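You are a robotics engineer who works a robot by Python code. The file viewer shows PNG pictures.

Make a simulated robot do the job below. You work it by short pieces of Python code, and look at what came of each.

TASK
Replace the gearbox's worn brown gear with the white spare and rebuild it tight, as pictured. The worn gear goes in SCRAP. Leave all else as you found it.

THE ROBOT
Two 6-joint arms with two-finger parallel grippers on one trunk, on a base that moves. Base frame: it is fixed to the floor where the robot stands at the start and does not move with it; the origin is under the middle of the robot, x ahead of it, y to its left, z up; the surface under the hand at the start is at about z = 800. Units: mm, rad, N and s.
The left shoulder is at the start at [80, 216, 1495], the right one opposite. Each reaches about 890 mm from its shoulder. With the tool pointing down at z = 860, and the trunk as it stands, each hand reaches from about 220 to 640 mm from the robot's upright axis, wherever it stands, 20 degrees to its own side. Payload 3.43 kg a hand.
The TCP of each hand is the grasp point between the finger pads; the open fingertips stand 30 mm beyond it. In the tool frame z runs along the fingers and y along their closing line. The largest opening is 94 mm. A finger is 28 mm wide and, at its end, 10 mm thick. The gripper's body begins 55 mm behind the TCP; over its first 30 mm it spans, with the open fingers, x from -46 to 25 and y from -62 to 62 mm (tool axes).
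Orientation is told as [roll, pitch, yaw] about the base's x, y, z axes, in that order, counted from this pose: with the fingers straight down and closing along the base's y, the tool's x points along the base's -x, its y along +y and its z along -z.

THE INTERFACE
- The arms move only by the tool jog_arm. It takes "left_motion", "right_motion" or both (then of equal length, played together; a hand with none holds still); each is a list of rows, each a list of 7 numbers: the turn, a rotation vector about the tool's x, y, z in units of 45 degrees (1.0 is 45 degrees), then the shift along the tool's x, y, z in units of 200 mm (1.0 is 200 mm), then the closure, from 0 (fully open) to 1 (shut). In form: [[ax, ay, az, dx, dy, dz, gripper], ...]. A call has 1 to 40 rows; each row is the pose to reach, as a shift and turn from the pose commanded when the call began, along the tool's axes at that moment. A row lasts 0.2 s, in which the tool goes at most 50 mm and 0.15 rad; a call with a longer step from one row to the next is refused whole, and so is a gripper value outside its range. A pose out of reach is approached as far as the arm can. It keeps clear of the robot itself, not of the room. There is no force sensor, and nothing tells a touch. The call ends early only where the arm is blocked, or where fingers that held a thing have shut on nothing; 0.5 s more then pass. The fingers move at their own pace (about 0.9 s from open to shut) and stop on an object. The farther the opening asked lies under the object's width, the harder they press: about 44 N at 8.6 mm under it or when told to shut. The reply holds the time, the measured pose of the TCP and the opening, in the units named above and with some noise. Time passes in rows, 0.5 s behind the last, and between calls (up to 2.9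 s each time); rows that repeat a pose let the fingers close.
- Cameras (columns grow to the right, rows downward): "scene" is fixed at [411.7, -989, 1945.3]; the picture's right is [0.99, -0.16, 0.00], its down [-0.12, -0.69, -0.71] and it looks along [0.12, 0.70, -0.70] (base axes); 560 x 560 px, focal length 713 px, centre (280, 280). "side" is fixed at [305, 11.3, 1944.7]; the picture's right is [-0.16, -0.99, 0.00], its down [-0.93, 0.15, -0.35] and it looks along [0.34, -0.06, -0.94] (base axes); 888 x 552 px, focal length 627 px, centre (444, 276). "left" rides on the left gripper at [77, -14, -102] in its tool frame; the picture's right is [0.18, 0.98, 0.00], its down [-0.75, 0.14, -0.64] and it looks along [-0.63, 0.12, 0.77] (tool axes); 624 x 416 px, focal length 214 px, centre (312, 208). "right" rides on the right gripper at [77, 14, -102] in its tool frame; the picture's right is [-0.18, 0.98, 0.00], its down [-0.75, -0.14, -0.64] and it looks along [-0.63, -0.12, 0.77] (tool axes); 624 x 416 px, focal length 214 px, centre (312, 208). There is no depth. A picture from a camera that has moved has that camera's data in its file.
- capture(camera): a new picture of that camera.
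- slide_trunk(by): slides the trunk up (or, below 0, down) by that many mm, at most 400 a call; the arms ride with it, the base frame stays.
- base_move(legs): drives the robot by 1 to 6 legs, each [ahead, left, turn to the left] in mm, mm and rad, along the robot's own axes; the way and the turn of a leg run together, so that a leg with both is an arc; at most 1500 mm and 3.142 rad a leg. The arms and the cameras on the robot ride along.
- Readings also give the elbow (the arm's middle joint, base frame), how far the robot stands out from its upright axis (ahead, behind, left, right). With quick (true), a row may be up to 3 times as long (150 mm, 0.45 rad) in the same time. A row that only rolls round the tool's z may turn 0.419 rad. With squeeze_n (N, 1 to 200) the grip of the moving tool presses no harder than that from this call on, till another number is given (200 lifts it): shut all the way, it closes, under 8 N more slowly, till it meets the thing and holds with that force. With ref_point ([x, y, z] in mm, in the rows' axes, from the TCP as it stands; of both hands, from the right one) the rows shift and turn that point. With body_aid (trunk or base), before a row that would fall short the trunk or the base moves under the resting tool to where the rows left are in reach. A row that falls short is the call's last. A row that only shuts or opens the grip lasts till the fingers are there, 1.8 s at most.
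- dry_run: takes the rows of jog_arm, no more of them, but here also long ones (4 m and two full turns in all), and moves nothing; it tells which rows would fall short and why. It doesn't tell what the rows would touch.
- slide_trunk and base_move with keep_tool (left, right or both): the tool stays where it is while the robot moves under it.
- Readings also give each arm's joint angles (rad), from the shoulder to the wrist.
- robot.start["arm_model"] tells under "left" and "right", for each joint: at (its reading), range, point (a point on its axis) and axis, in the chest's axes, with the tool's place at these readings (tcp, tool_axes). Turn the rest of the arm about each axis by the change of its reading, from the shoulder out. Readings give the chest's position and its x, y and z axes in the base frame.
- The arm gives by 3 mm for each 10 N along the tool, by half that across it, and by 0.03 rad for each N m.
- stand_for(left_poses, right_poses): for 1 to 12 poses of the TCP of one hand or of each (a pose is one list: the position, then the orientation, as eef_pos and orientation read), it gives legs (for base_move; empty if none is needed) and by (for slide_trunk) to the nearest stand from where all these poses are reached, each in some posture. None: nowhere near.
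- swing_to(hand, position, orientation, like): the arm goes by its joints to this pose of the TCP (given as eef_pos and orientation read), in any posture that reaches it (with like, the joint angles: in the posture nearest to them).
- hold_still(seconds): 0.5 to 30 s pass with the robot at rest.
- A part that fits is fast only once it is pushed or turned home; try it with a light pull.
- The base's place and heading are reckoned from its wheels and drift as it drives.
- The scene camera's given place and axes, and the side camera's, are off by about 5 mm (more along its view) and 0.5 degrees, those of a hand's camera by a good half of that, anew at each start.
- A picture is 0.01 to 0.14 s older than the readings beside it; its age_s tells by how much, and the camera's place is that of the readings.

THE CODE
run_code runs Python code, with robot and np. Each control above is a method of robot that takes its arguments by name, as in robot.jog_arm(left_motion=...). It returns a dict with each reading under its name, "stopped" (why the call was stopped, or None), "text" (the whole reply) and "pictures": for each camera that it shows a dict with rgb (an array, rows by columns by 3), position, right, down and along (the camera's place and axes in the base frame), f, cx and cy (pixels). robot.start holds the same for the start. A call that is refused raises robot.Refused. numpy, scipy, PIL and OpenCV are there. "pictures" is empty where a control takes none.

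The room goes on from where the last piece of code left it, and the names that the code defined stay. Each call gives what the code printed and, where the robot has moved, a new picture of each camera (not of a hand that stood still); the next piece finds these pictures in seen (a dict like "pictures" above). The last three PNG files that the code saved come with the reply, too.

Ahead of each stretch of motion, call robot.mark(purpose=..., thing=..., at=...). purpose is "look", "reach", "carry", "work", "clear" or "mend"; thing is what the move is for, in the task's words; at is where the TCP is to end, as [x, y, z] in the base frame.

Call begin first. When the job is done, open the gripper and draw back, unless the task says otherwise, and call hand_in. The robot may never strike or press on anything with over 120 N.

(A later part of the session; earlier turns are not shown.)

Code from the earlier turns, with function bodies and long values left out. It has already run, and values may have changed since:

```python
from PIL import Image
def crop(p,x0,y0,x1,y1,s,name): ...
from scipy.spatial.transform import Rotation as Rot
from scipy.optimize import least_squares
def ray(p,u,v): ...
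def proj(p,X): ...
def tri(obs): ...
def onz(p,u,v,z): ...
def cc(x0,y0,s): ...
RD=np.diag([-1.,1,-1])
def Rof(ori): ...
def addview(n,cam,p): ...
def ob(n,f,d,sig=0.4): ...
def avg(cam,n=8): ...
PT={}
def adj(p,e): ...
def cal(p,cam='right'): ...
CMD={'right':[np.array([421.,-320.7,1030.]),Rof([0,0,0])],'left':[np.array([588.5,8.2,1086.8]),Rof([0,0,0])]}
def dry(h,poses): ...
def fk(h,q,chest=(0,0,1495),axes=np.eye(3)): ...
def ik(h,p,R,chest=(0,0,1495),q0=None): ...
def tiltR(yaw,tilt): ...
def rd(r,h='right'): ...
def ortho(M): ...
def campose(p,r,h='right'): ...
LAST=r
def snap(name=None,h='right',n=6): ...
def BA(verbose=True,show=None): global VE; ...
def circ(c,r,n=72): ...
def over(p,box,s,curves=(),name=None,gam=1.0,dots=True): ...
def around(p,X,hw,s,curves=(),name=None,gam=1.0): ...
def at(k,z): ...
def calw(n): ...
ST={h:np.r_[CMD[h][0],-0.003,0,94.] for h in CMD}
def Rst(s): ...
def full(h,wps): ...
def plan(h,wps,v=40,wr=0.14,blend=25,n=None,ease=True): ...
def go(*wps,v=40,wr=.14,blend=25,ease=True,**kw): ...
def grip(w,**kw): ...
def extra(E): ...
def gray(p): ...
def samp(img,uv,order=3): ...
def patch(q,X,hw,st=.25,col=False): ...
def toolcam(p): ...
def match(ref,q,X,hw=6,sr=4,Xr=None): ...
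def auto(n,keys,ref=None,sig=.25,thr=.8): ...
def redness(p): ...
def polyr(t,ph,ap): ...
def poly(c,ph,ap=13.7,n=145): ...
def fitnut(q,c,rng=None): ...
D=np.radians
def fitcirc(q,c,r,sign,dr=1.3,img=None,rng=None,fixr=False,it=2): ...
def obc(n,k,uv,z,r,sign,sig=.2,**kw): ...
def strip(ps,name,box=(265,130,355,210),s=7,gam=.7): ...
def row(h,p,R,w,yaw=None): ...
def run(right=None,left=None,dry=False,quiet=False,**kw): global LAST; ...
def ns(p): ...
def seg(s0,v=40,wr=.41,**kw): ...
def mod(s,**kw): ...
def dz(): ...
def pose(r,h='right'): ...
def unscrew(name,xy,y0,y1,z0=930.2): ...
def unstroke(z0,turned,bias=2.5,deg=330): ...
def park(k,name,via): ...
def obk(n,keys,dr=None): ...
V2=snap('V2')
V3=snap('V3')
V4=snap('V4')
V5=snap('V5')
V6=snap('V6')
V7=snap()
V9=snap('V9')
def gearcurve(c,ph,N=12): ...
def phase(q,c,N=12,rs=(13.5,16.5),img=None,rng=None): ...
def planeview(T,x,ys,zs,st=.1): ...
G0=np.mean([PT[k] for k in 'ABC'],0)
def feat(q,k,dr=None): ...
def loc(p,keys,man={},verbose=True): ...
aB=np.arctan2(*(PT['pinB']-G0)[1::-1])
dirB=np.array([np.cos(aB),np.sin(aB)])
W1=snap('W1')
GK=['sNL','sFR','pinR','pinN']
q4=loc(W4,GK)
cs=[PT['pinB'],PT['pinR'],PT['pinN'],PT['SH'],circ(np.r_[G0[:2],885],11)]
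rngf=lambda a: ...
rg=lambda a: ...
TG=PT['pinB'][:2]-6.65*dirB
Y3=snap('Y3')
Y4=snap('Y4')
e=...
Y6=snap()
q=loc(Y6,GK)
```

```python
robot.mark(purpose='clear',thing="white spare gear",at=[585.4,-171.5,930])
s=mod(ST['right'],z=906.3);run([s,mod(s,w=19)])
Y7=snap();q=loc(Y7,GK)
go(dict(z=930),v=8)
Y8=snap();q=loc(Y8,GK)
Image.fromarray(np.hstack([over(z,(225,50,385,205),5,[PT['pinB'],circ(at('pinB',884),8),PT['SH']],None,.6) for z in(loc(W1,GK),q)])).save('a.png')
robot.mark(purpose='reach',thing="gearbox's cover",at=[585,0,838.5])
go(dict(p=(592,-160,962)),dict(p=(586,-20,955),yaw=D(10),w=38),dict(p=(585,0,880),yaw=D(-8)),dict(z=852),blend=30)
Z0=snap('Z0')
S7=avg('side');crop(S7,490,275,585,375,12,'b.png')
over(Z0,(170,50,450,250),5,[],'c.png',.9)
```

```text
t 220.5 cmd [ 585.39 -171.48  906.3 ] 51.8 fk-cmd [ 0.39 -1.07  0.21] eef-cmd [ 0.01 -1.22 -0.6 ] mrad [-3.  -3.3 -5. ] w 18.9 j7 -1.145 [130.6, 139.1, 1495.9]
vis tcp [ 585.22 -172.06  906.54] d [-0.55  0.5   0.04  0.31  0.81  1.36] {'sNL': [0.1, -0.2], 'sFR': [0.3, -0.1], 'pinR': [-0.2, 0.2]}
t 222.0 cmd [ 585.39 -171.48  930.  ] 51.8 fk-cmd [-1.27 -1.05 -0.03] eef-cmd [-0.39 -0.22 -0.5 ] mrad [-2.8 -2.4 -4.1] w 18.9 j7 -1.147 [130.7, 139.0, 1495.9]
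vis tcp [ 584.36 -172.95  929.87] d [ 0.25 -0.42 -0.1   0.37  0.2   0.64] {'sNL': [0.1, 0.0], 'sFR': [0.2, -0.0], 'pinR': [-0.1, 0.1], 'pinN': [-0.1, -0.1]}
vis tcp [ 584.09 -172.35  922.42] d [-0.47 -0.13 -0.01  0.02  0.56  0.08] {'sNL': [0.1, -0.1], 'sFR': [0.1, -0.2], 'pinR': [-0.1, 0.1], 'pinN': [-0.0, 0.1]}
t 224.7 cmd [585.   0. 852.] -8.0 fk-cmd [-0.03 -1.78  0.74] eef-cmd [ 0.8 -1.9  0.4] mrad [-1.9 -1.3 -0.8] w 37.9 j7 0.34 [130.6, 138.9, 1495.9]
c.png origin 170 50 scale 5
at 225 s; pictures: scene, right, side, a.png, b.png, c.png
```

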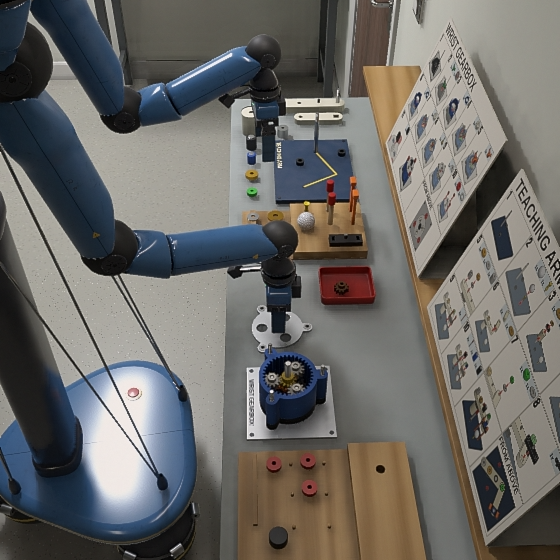

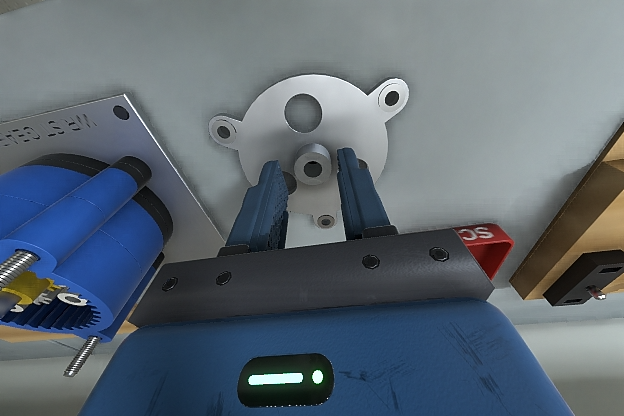

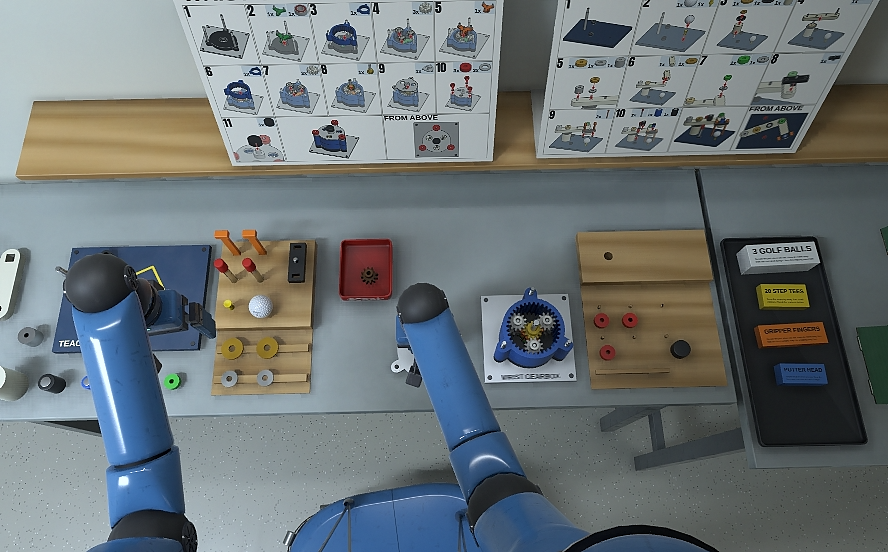

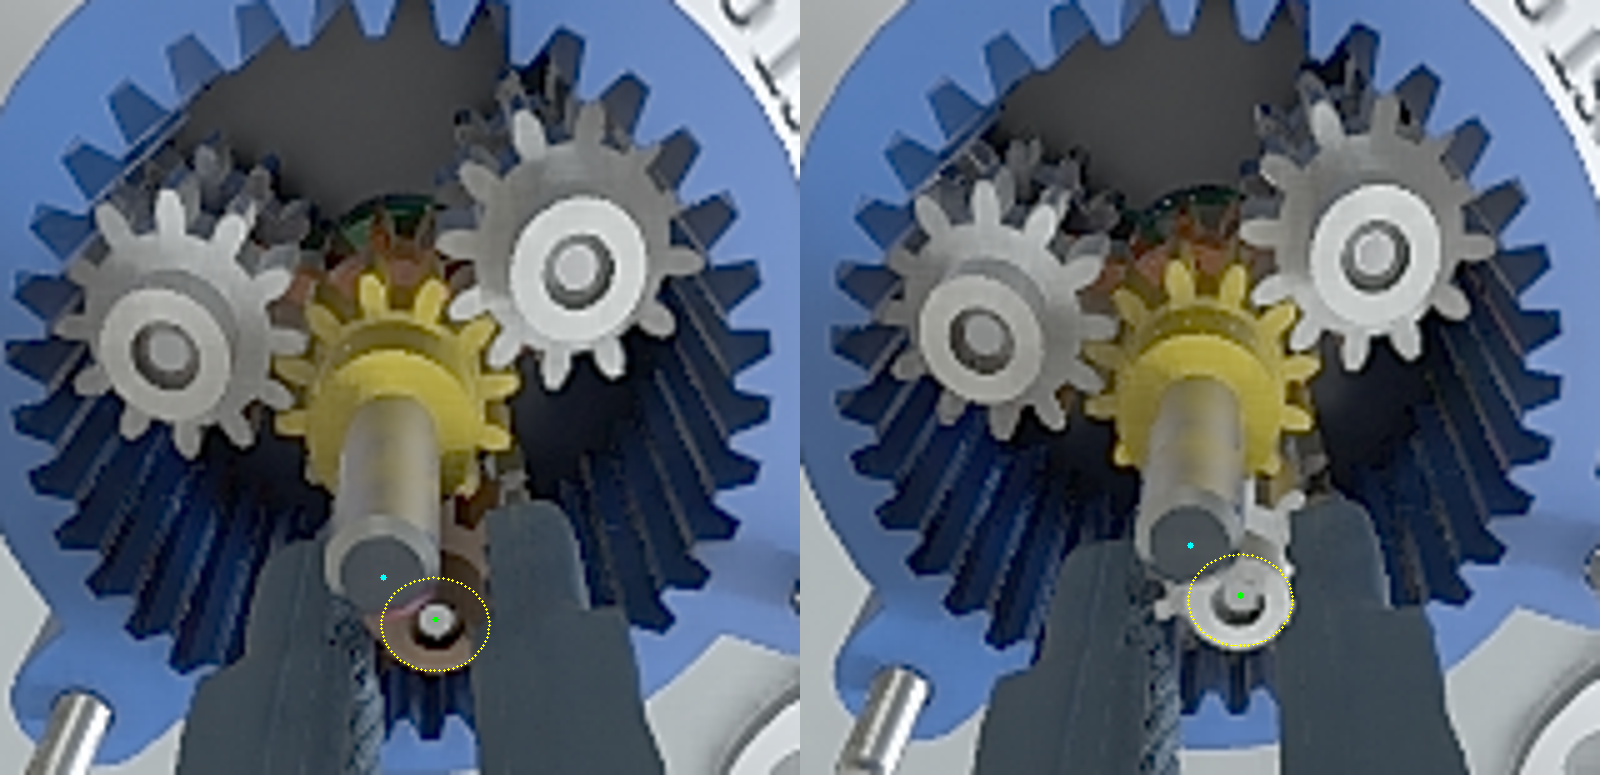

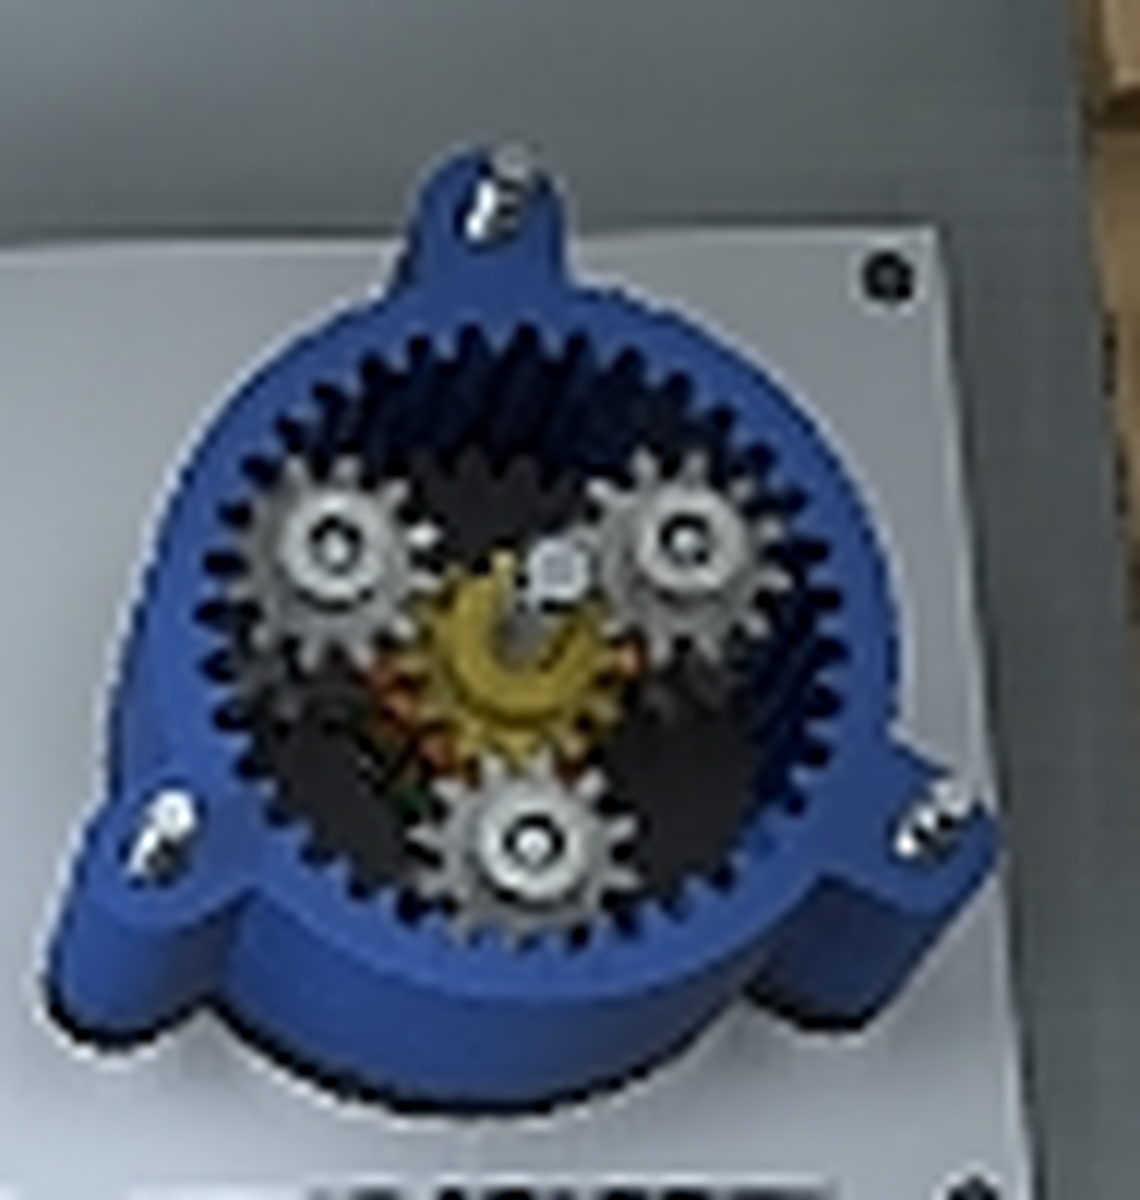

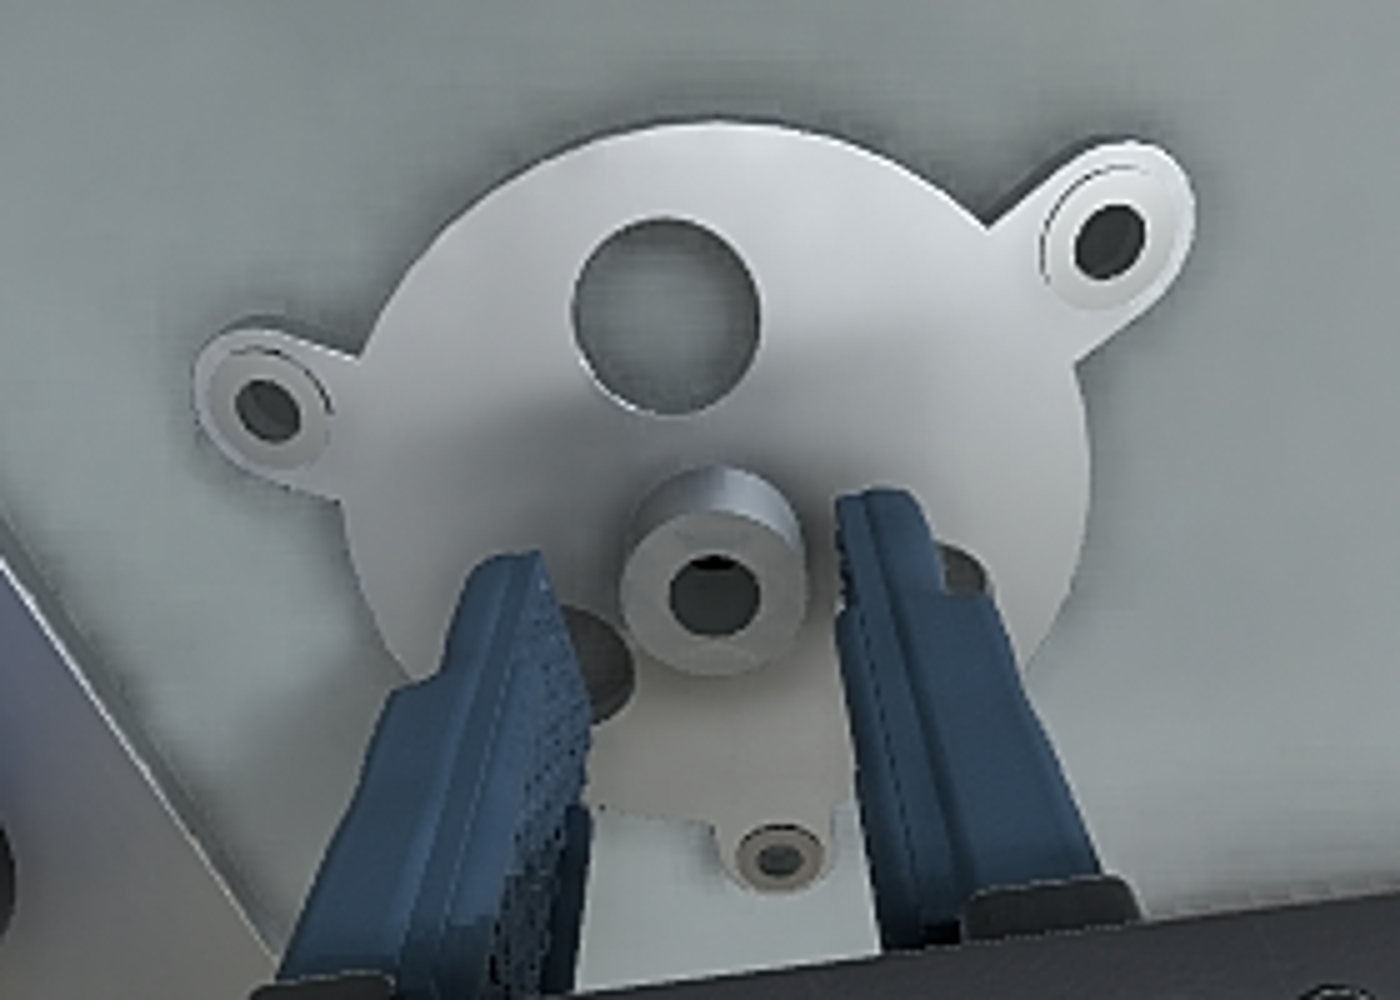

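```python
COVF=dict(hub=((0,0,18.3),6.5),B=((31.8,55.1,30.7),4.2),C=((31.8,-55.1,30.7),4.2),A=((-63.7,0,30.7),4.2),win=((33,0,32.3),12))
def cov(p,dzz=0):
    T=toolcam(p);o={}
    for k,(c,r) in COVF.items():
        c,r_,e=fitcirc(T,np.array(c)+[0,0,dzz],r,1,dr=2,it=3);o[k]=c[:2];print(k,c[:2],round(r_,2),round(e,2),end=' | ')
    print();return o
for p in(V5,V6,V7,V9): cov(p)
o=cov(Z0,Z0['tcp'][2]-838.3);o9=cov(V9)
d=o['hub']-o9['hub'];dw=(Z0['R']@np.r_[d,0])[:2];print(d,dw)
go(dict(p=(*(ST['right'][:2]+.5*dw),838.4)),v=8)
Z1=snap();o=cov(Z1,Z1['tcp'][2]-838.3);print(Z1['tcp'])
```

```text
hub [0.87 0.07] 6.43 0.05 | B [32.53 55.6 ] 4.25 0.05 | C [ 32.57 -54.86] 4.27 0.05 | A [-63.16   0.33] 4.17 0.14 | win [33.97  0.37] 12.04 0.15 | 
hub [0.81 0.05] 6.39 0.05 | B [33.05 55.41] 4.26 0.05 | C [ 33.12 -55.08] 4.28 0.02 | A [-62.66   0.1 ] 4.19 0.1 | win [33.89  0.18] 12.1 0.06 | 
hub [0.82 0.05] 6.39 0.05 | B [33.04 55.43] 4.23 0.05 | C [ 33.13 -55.08] 4.26 0.0 | A [-62.62   0.15] 4.23 0.05 | win [33.91  0.19] 12.13 0.06 | 
hub [ 0.58 -0.06] 6.44 0.05 | B [32.86 55.46] 4.22 0.05 | C [ 32.99 -55.32] 4.26 0.05 | A [-63.09   0.03] 4.26 0.1 | win [33.75  0.07] 12.2 0.06 | 
hub [0.76 1.47] 6.44 0.05 | B [33.33 57.22] 4.25 0.05 | C [ 33.31 -54.  ] 4.28 0.05 | A [-63.34   1.75] 4.26 0.05 | win [34.1   1.53] 12.22 0.09 | 
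hub [ 0.58 -0.06] 6.44 0.05 | B [32.86 55.46] 4.22 0.05 | C [ 32.99 -55.32] 4.26 0.05 | A [-63.09   0.03] 4.26 0.1 | win [33.75  0.07] 12.2 0.06 | 
[0.18 1.53] [0.03 1.54]
t 225.7 cmd [585.02   0.77 838.4 ] -8.0 fk-cmd [-0.54 -1.08  0.52] eef-cmd [ 0.48 -0.57 -0.7 ] mrad [-2.1 -0.3 -0.7] w 37.9 j7 0.344 [130.7, 139.0, 1495.9]
hub [0.8  0.03] 6.48 0.05 | B [33.14 55.57] 4.23 0.05 | C [ 33.25 -55.16] 4.26 0.05 | A [-63.11   0.32] 4.19 0.1 | win [34.06  0.17] 12.17 0.05 | 
[584.47  -0.31 838.92]
at 226 s; pictures: scene, right, side
```

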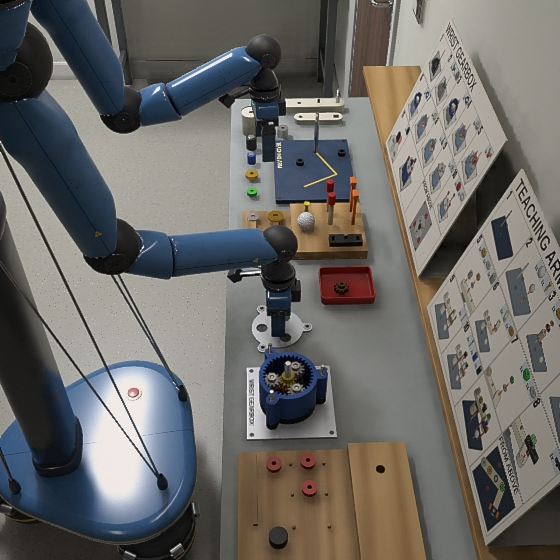

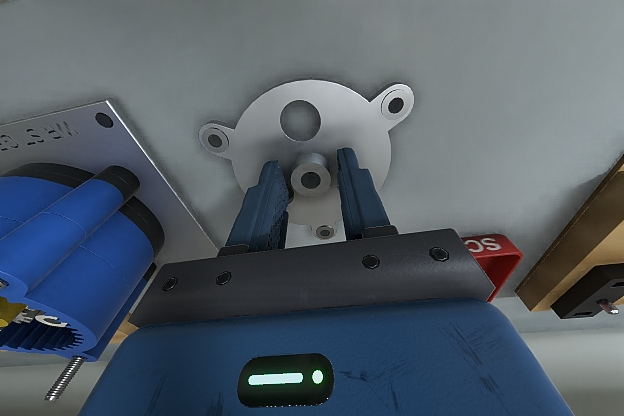

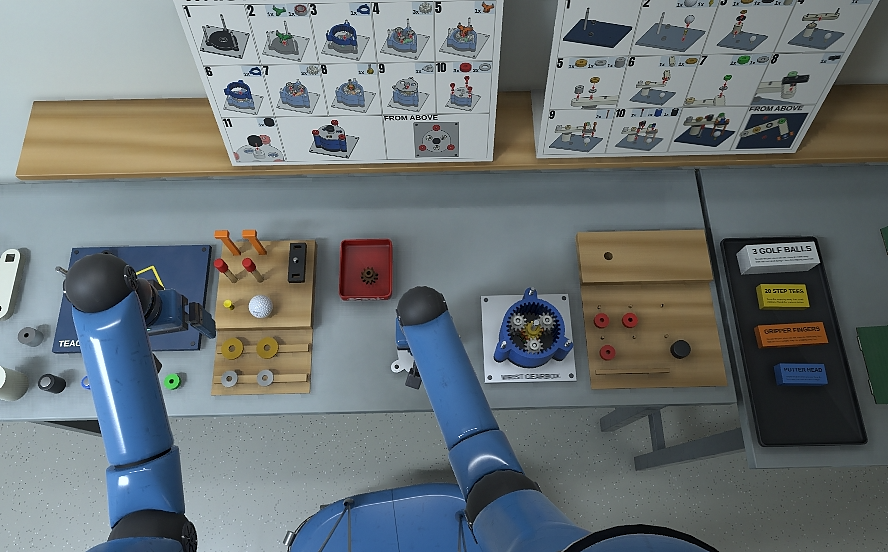

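```python
grip(0)
Z2=snap();cov(Z2,.3)
CK=['sNL','sNR','hole']
for p in(V2,V3,V4,V5): z=loc(p,CK);print(np.degrees(Rot.from_matrix(z['R']@RD.T).as_rotvec()))
robot.mark(purpose='carry',thing="gearbox's cover",at=[571,-190.7,926.5])
go(dict(z=980),dict(p=(571.8,-190.4,980)),dict(z=966),v=17,blend=35)
Z3=snap('Z3');o=cov(Z3,.3);q=loc(Z3,CK);print(np.degrees(Rot.from_matrix(q['R']@RD.T).as_rotvec()))
def coverr(q,o):
    E={}
    for k,kk in(('hub','SH'),('A','A'),('B','B'),('C','C')):
        w=q['tcp']+q['R']@np.r_[o[k],COVF[k][0][2]];E[k]=(PT[kk]-w)[:2]
    print('to go',E);return E
E=coverr(q,o)
over(q,(170,0,450,250),5,[PT['SH'],PT['B'],PT['C']],'a.png',.9)
```

```text
t 226.5 cmd [585.02   0.77 838.4 ] -8.0 fk-cmd [-1.23 -1.22 -0.39] eef-cmd [ 0.68 -0.57 -1.  ] mrad [-2.5  1.6 -0.7] w 25.1 j7 0.344 [130.7, 139.0, 1495.9]
hub [ 0.62 -0.07] 6.48 0.05 | B [33.09 55.65] 4.24 0.05 | C [ 33.13 -55.35] 4.25 0.05 | A [-63.55   0.14] 4.29 0.1 | win [33.99  0.1 ] 12.21 0.1 | 
vis tcp [ 571.04 -191.35  926.63] d [ 0.96 -0.55  0.35 -0.12 -0.06 -0.08] {'sNL': [0.1, 0.0], 'sNR': [-0.1, 0.1]}
[ 0.07 -0.14 -7.94]
vis tcp [ 570.42 -191.43  937.41] d [ 0.88 -0.01  0.06  0.   -0.09  0.96] {'sNL': [0.0, -0.0], 'sNR': [-0.0, 0.1], 'hole': [0.1, 0.0]}
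[ 0.05 -0.25 -7.99]
vis tcp [ 569.89 -192.08  953.31] d [ 0.15 -0.21  0.08 -0.17 -0.16  0.43] {'sNL': [-0.0, -0.1], 'sNR': [0.1, 0.0], 'hole': [-0.0, 0.1]}
[ 0.06 -0.15 -7.96]
vis tcp [ 570.2  -191.76  975.07] d [ 0.77 -0.38 -0.08 -0.08 -0.19 -0.06] {'sNL': [-0.0, 0.0], 'sNR': [0.0, 0.0], 'hole': [-0.0, -0.0]}
[ 0.07 -0.15 -7.92]
t 228.2 cmd [ 571.8 -190.4  966. ] -8.0 fk-cmd [ 13.33 190.24 -30.78] eef-cmd [ 13.4 190.2 -31.5] mrad [-1.9 -1.3 -1.3] w 0.2 j7 0.344 [130.6, 139.1, 1495.9]
STOPPED time: 228.2
left_eef_pos: [619.7, 379.7, 1033.4]
left_orientation: [0.001, -0.001, -0.004]
left_gripper_width: 94.0
left_joint angles: [0.065, 0.188, 0.0, 1.791, 0.0, -1.981, -0.066]
left_elbow: [314.8, 363.7, 1146.3]
right_eef_pos: [585.2, -0.2, 934.5]
right_orientation: [-0.003, 0.001, -0.143]
right_gripper_width: 0.2
right_joint angles: [-0.206, 0.077, 0.0, 1.62, -0.002, -1.696, 0.344]
right_elbow: [274.1, -64.9, 1134.6]
right joints allow a turn about the tool's z of: [2.618, -3.316]
trunk travel left (down, up): [-826.0, 14.0]
robot x, y, heading: [128.8, 139.4, -0.002]
stands out: [536.0, 410.0, 377.0, 377.0]
chest position: [130.6, 139.1, 1495.9]
chest axes: [[1.0, -0.0027, -0.0001], [0.0027, 1.0, 0.0], [0.0001, 0.0, 1.0]]
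stopped in row 7 (right hand): the held thing left the tool; the commanded pose is now the measured one
Traceback (most recent call last):
  File "code58", line 7, in <module>
    go(dict(z=980),dict(p=(571.8,-190.4,980)),dict(z=966),v=17,blend=35)
    ~~^^^^^^^^^^^^^^^^^^^^^^^^^^^^^^^^^^^^^^^^^^^^^^^^^^^^^^^^^^^^^^^^^^
  File "code13", line 44, in go
    def go(*wps,v=40,wr=.14,blend=25,ease=True,**kw): return run(plan('right',wps,v,wr,blend,ease=ease),**kw)
                                                             ~~~^^^^^^^^^^^^^^^^^^^^^^^^^^^^^^^^^^^^^^^^^^^^^
  File "code25", line 16, in run
    if r['stopped']: print('STOPPED',r['text']); raise RuntimeError('stopped')
                                                 ^^^^^^^^^^^^^^^^^^^^^^^^^^^^^
RuntimeError: stopped
at 228 s; pictures: scene, right, side
```

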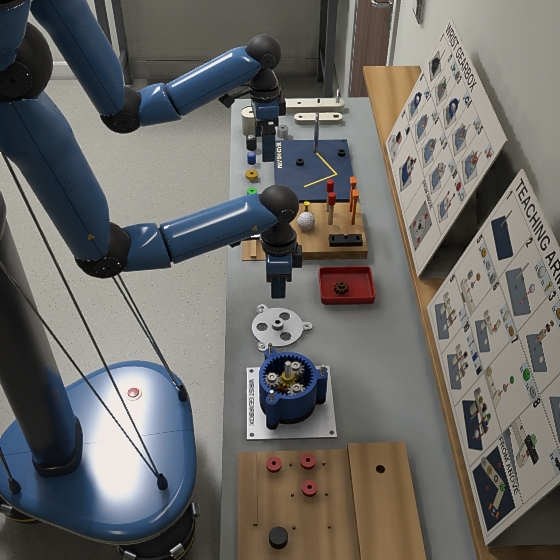

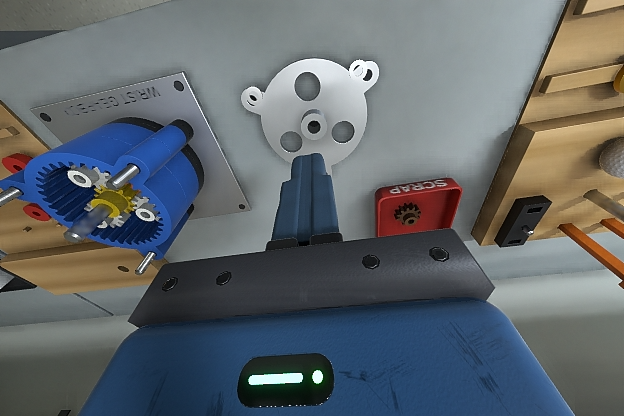

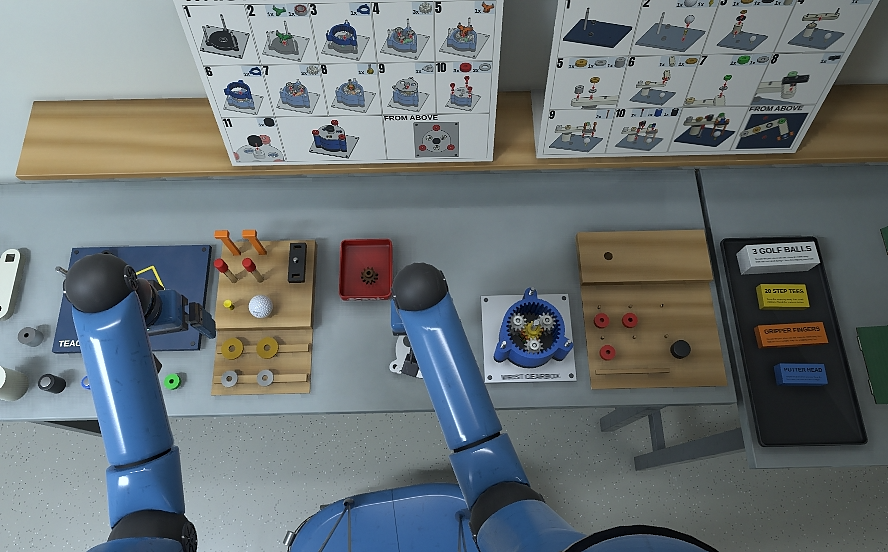

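```python
p_,R_=pose(LAST);print(p_,np.degrees(Rot.from_matrix(R_@RD.T).as_rotvec()))
ST['right']=np.r_[p_+[.9,.7,-.3],D(-8),0,0];CMD['right']=[ST['right'][:3].copy(),R_.copy()]
M0=snap('M0',n=10);q=loc(M0,['sNL','sNR','sFL'])
over(q,(230,45,390,180),9,[],'a.png',1.6)
C7=avg('scene',12);crop(C7,240,292,325,362,16,'b.png')
S8=avg('side',12);crop(S8,375,315,445,395,14,'c.png')
```

```text
[585.13  -0.16 935.22] [-0.1  -0.08 -8.07]
vis tcp [585.11  -0.32 935.01] d [-0.02 -0.16 -0.22  0.12  0.38  1.14] {'sNL': [-0.2, 0.2], 'sFL': [0.3, -0.4]}
a.png origin 230 45 scale 9
at 228 s; pictures: a.png, b.png, c.png
```

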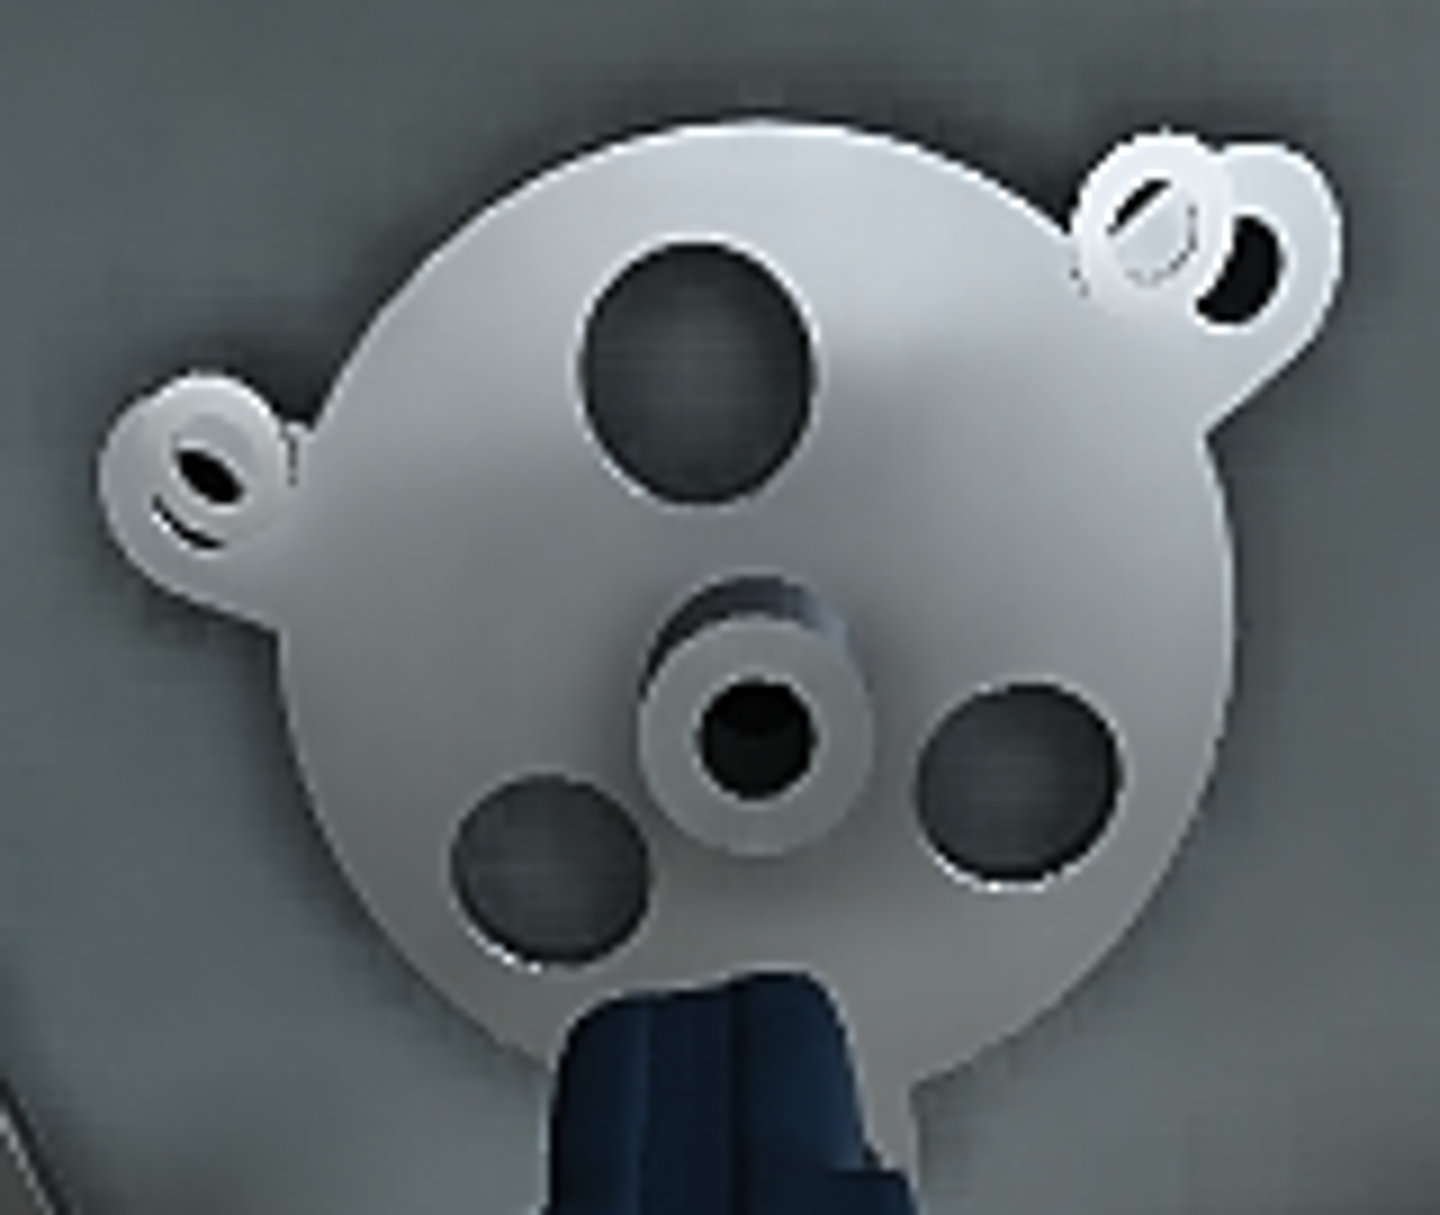

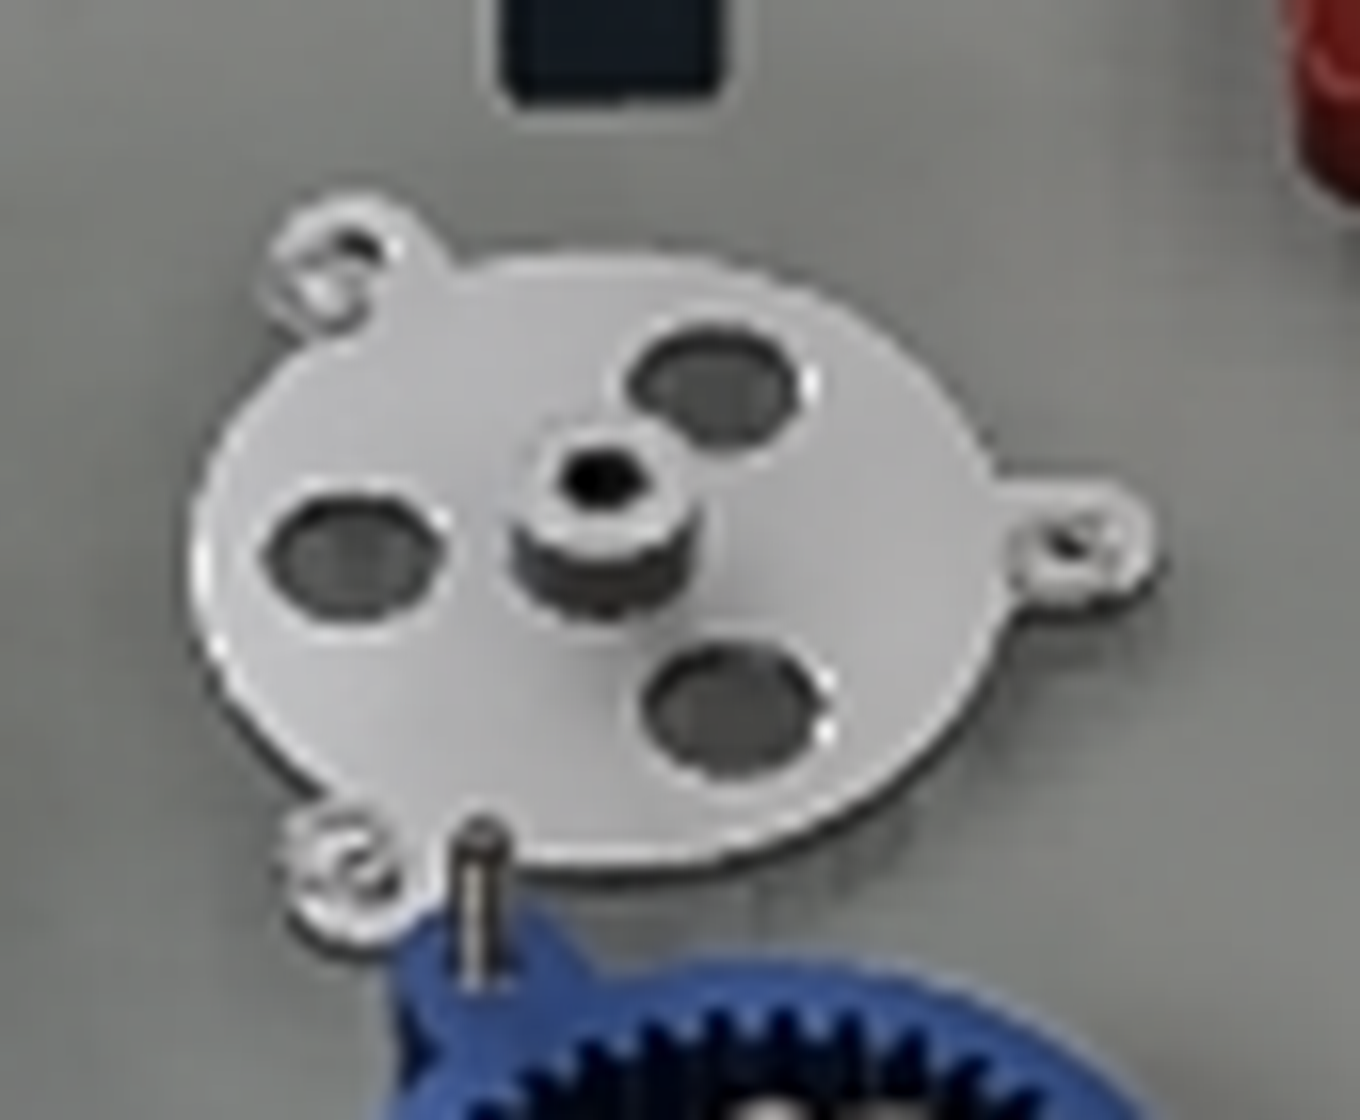

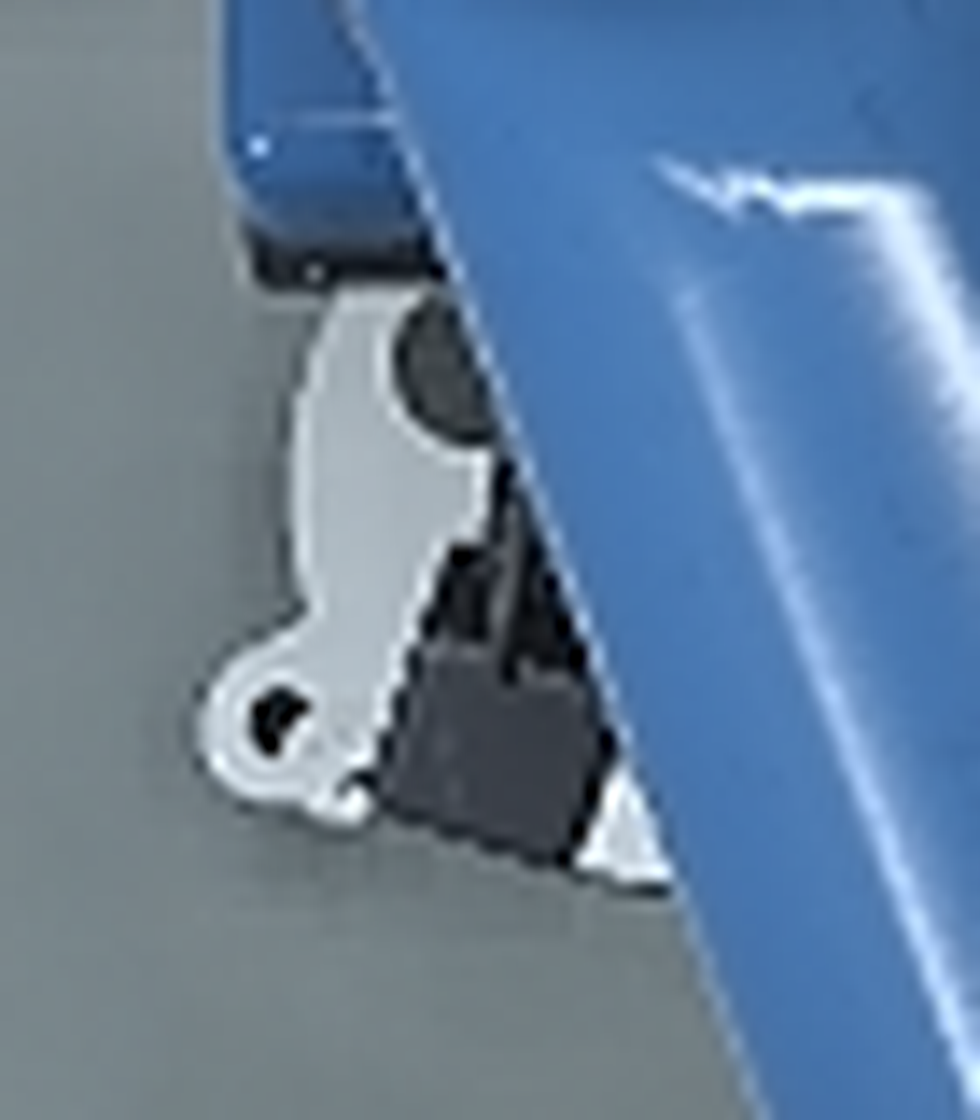

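```python
ZC=806.0
def covfit(q,c0,a0,zc,keys=(0,1,2),hub=True,verbose=True):
    # windows at 33 mm, angles a0+180, a0+60, a0-60
    M=[];Wd=[]
    for i in keys:
        a=D([180,60,-60][i]);m=33.1*np.array([np.cos(a),np.sin(a)]);g=c0+33.1*np.array([np.cos(a+a0),np.sin(a+a0)])
        c,r_,e=fitcirc(q,np.r_[g,zc],12.1,1,dr=2,it=3);M.append(m);Wd.append(c[:2])
        if verbose: print('win',i,c[:2],round(r_,2),round(e,2))
    if hub:
        c,r_,e=fitcirc(q,np.r_[c0,zc+14],6.45,1,dr=2,it=3);M+=[np.zeros(2)];Wd+=[c[:2]]
        if verbose: print('hub',c[:2],round(r_,2),round(e,2))
    M=np.array(M);Wd=np.array(Wd);r2=lambda a:np.array([[np.cos(a),-np.sin(a)],[np.sin(a),np.cos(a)]])
    o=least_squares(lambda x:(M@r2(x[2]).T+x[:2]-Wd).ravel(),np.r_[c0,a0]);print('cover',o.x[:2],np.degrees(o.x[2]).round(2),o.fun);return o.x[:2],o.x[2]
def ears(c,a): return {k:c+63.7*np.array([np.cos(a+D(t)),np.sin(a+D(t))]) for k,t in(('A',0),('B',120),('C',-120))}
f=cc(230,45,9)
c0=onz(q,*f(757,739),ZC+14)[:2];cC,aC=covfit(q,c0,D(-8),ZC);EH=ears(cC,aC);print(EH)
WS={'B':onz(q,*f(1153,228),ZC+1.6),'C':onz(q,*f(211,456),ZC+1.6)}
Cq=cal(C7,'scene');f2=cc(240,292,16);off=np.r_[cC,ZC+14]-onz(Cq,*f2(602,478),ZC+14);print(off)
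WS['A']=onz(Cq,*f2(1060,553),ZC+1.6)+off;print(onz(Cq,*f2(315,283),ZC+1.6)+off,onz(Cq,*f2(333,853),ZC+1.6)+off)
for k in WS: d=WS[k][:2]-EH[k];print(k,WS[k],d,np.linalg.norm(d),np.degrees(np.arctan2(d[1],d[0])))
def wcur(k): return [circ(WS[k],8,40),circ(WS[k],4.2,24),circ(np.r_[EH[k],ZC],5,24),circ(np.r_[EH[k],ZC],11,50)]
Image.fromarray(np.hstack([around(q,WS[k],24,16,wcur(k),None,2.0) for k in 'CB'])).save('a.png')
Cq['position']=Cq['position']+off
over(Cq,(240,292,325,362),16,wcur('A')+wcur('B')+wcur('C'),'b.png',1.5)
```

```text
win 0 [551.81   7.08] 12.2 0.05
win 1 [604.74  28.71] 12.08 0.09
win 2 [596.91 -27.93] 12.14 0.1
hub [584.85   2.47] 6.36 0.1
cover [584.58   2.58] -7.82 [-0.03  0.01  0.14  0.02  0.16 -0.14 -0.27  0.11]
{'A': array([647.68,  -6.08]), 'B': array([560.53,  61.57]), 'C': array([545.52, -47.74])}
[-2.43 -2.8   0.  ]
[554.07  55.27 807.6 ] [540.88 -44.97 807.6 ]
B [553.67  54.65 807.6 ] [-6.85 -6.91] 9.732653374612633 -134.7448074786351
C [541.65 -44.33 807.6 ] [-3.87  3.41] 5.157658259180055 138.6389302653822
A [644.38  -9.96 807.6 ] [-3.31 -3.88] 5.102520866113407 -130.42812261749006
b.png origin 240 292 scale 16
at 228 s; pictures: a.png, b.png
```

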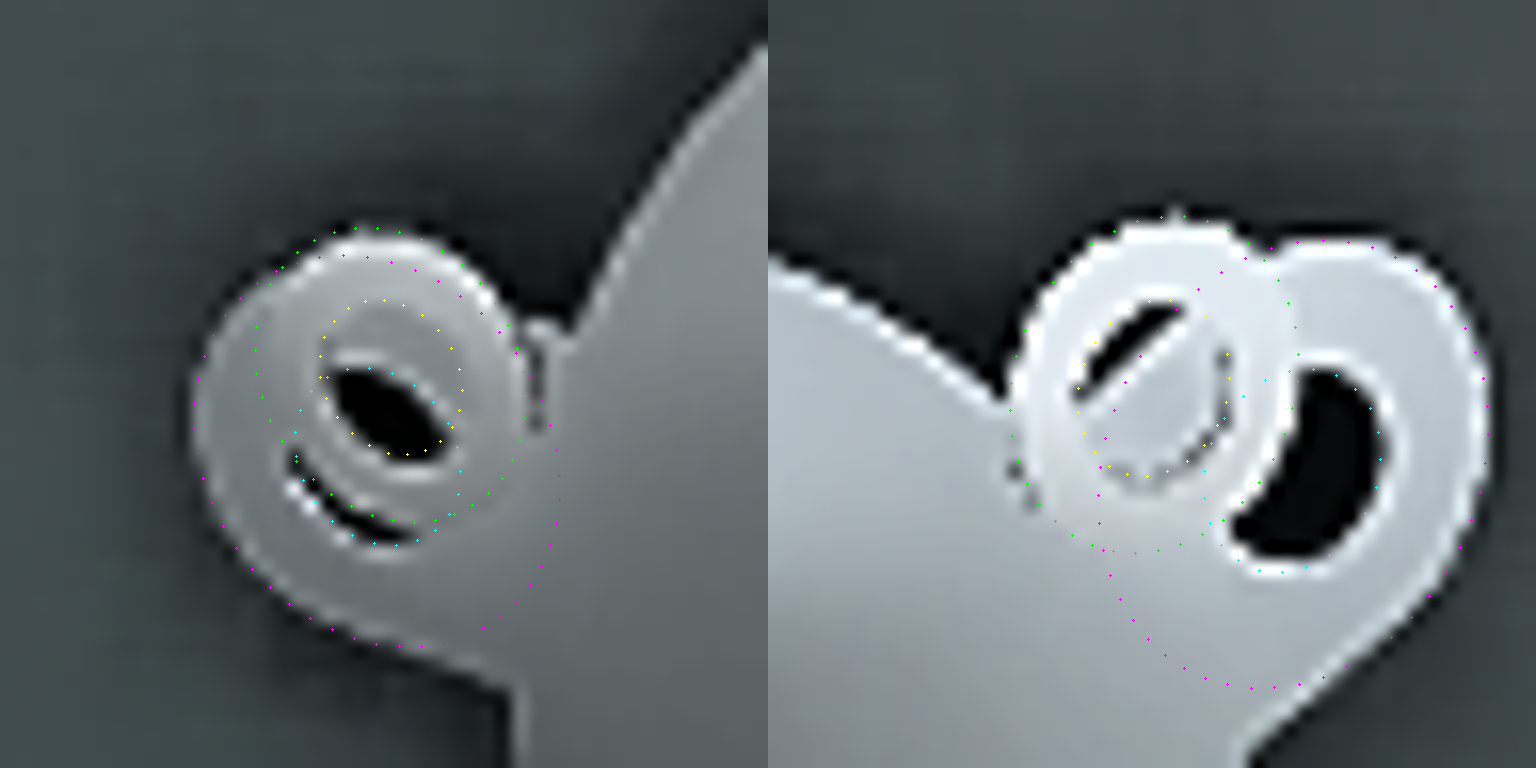

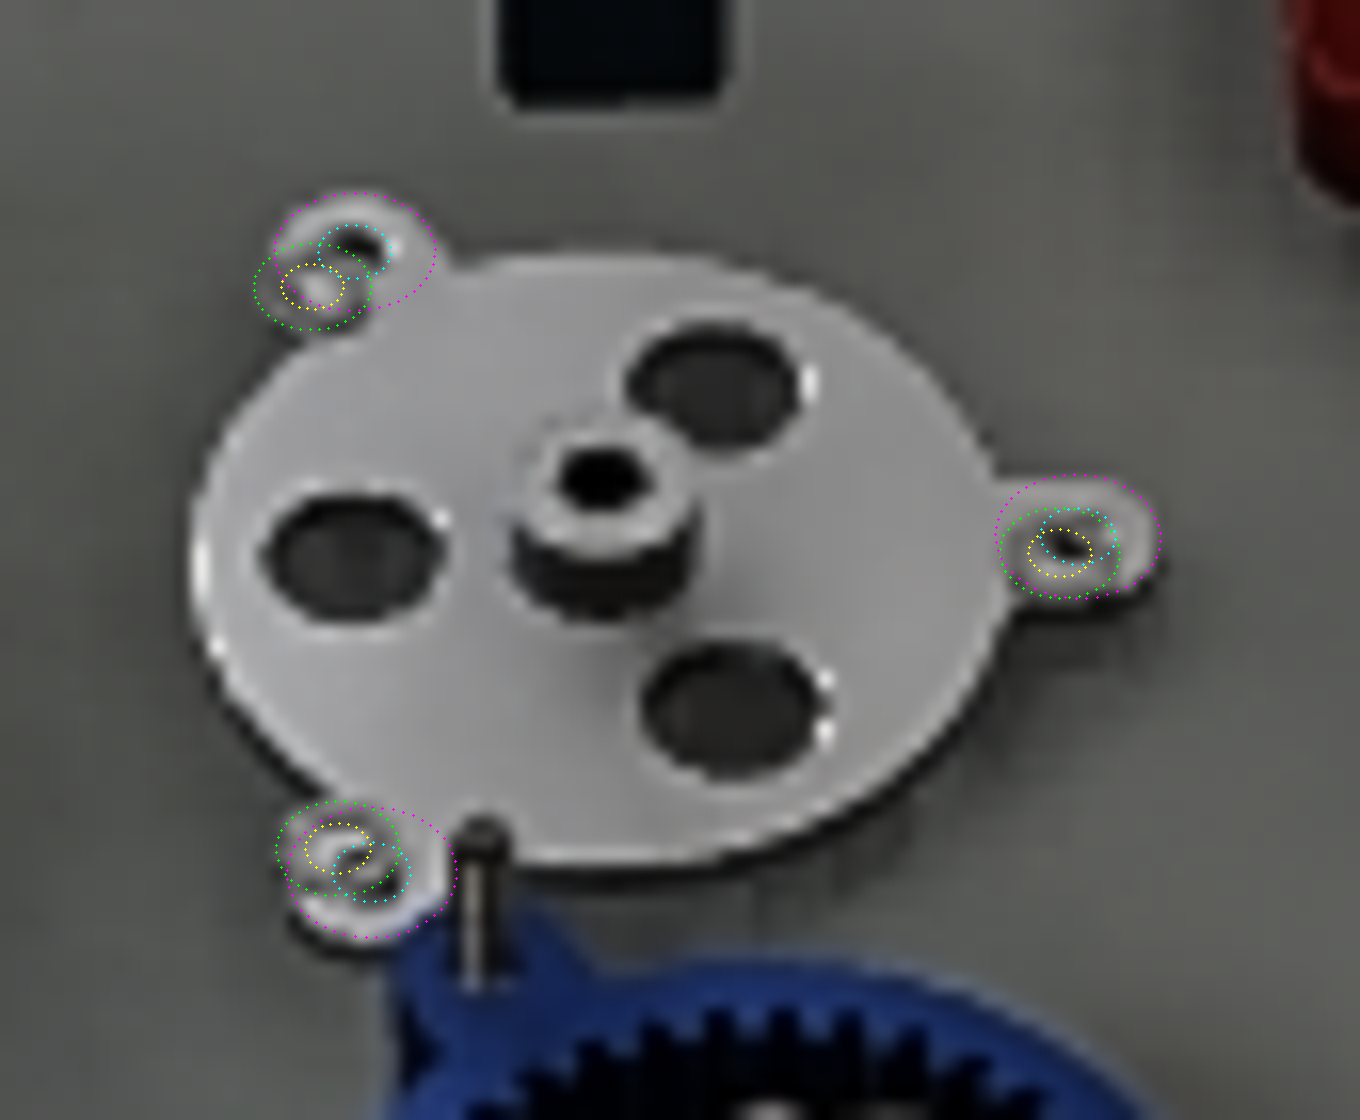

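```python
robot.mark(purpose='mend',thing="washer on the cover's near left ear",at=[*EH['B'],836.5])
go(dict(p=(*(EH['B']+[.9,1.2]),880),yaw=D(-44.7),w=42),dict(z=843),v=25,blend=20)
M1=snap(n=10);q=cal(M1);print(M1['tcp'])
cC,aC=covfit(q,cC,aC,ZC,keys=(0,1));EH=ears(cC,aC)
over(q,(130,90,430,260),5,wcur('B')+[circ(np.r_[cC,ZC],54,150)],'a.png',1.3)
around(q,WS['B'],30,16,wcur('B'),'b.png',1.3)
```

```text
t 230.3 cmd [561.43  62.77 843.  ] -44.7 fk-cmd [-1.44  0.31 -0.02] eef-cmd [-0.33  0.63 -1.3 ] mrad [5.9 3.5 3.3] w 42.0 j7 1.152 [130.6, 139.1, 1495.9]
[559.98  63.08 842.98]
win 0 [553.2    6.39] 12.05 1.01
win 1 [604.23  29.87] 12.03 0.1
hub [584.2    3.57] 6.38 0.1
cover [585.08   3.22] -5.69 [-1.05  0.11  0.16  0.24  0.89 -0.34]
a.png origin 130 90 scale 5
b.png origin 267 143 scale 16
at 230 s; pictures: scene, right, side, a.png, b.png
```

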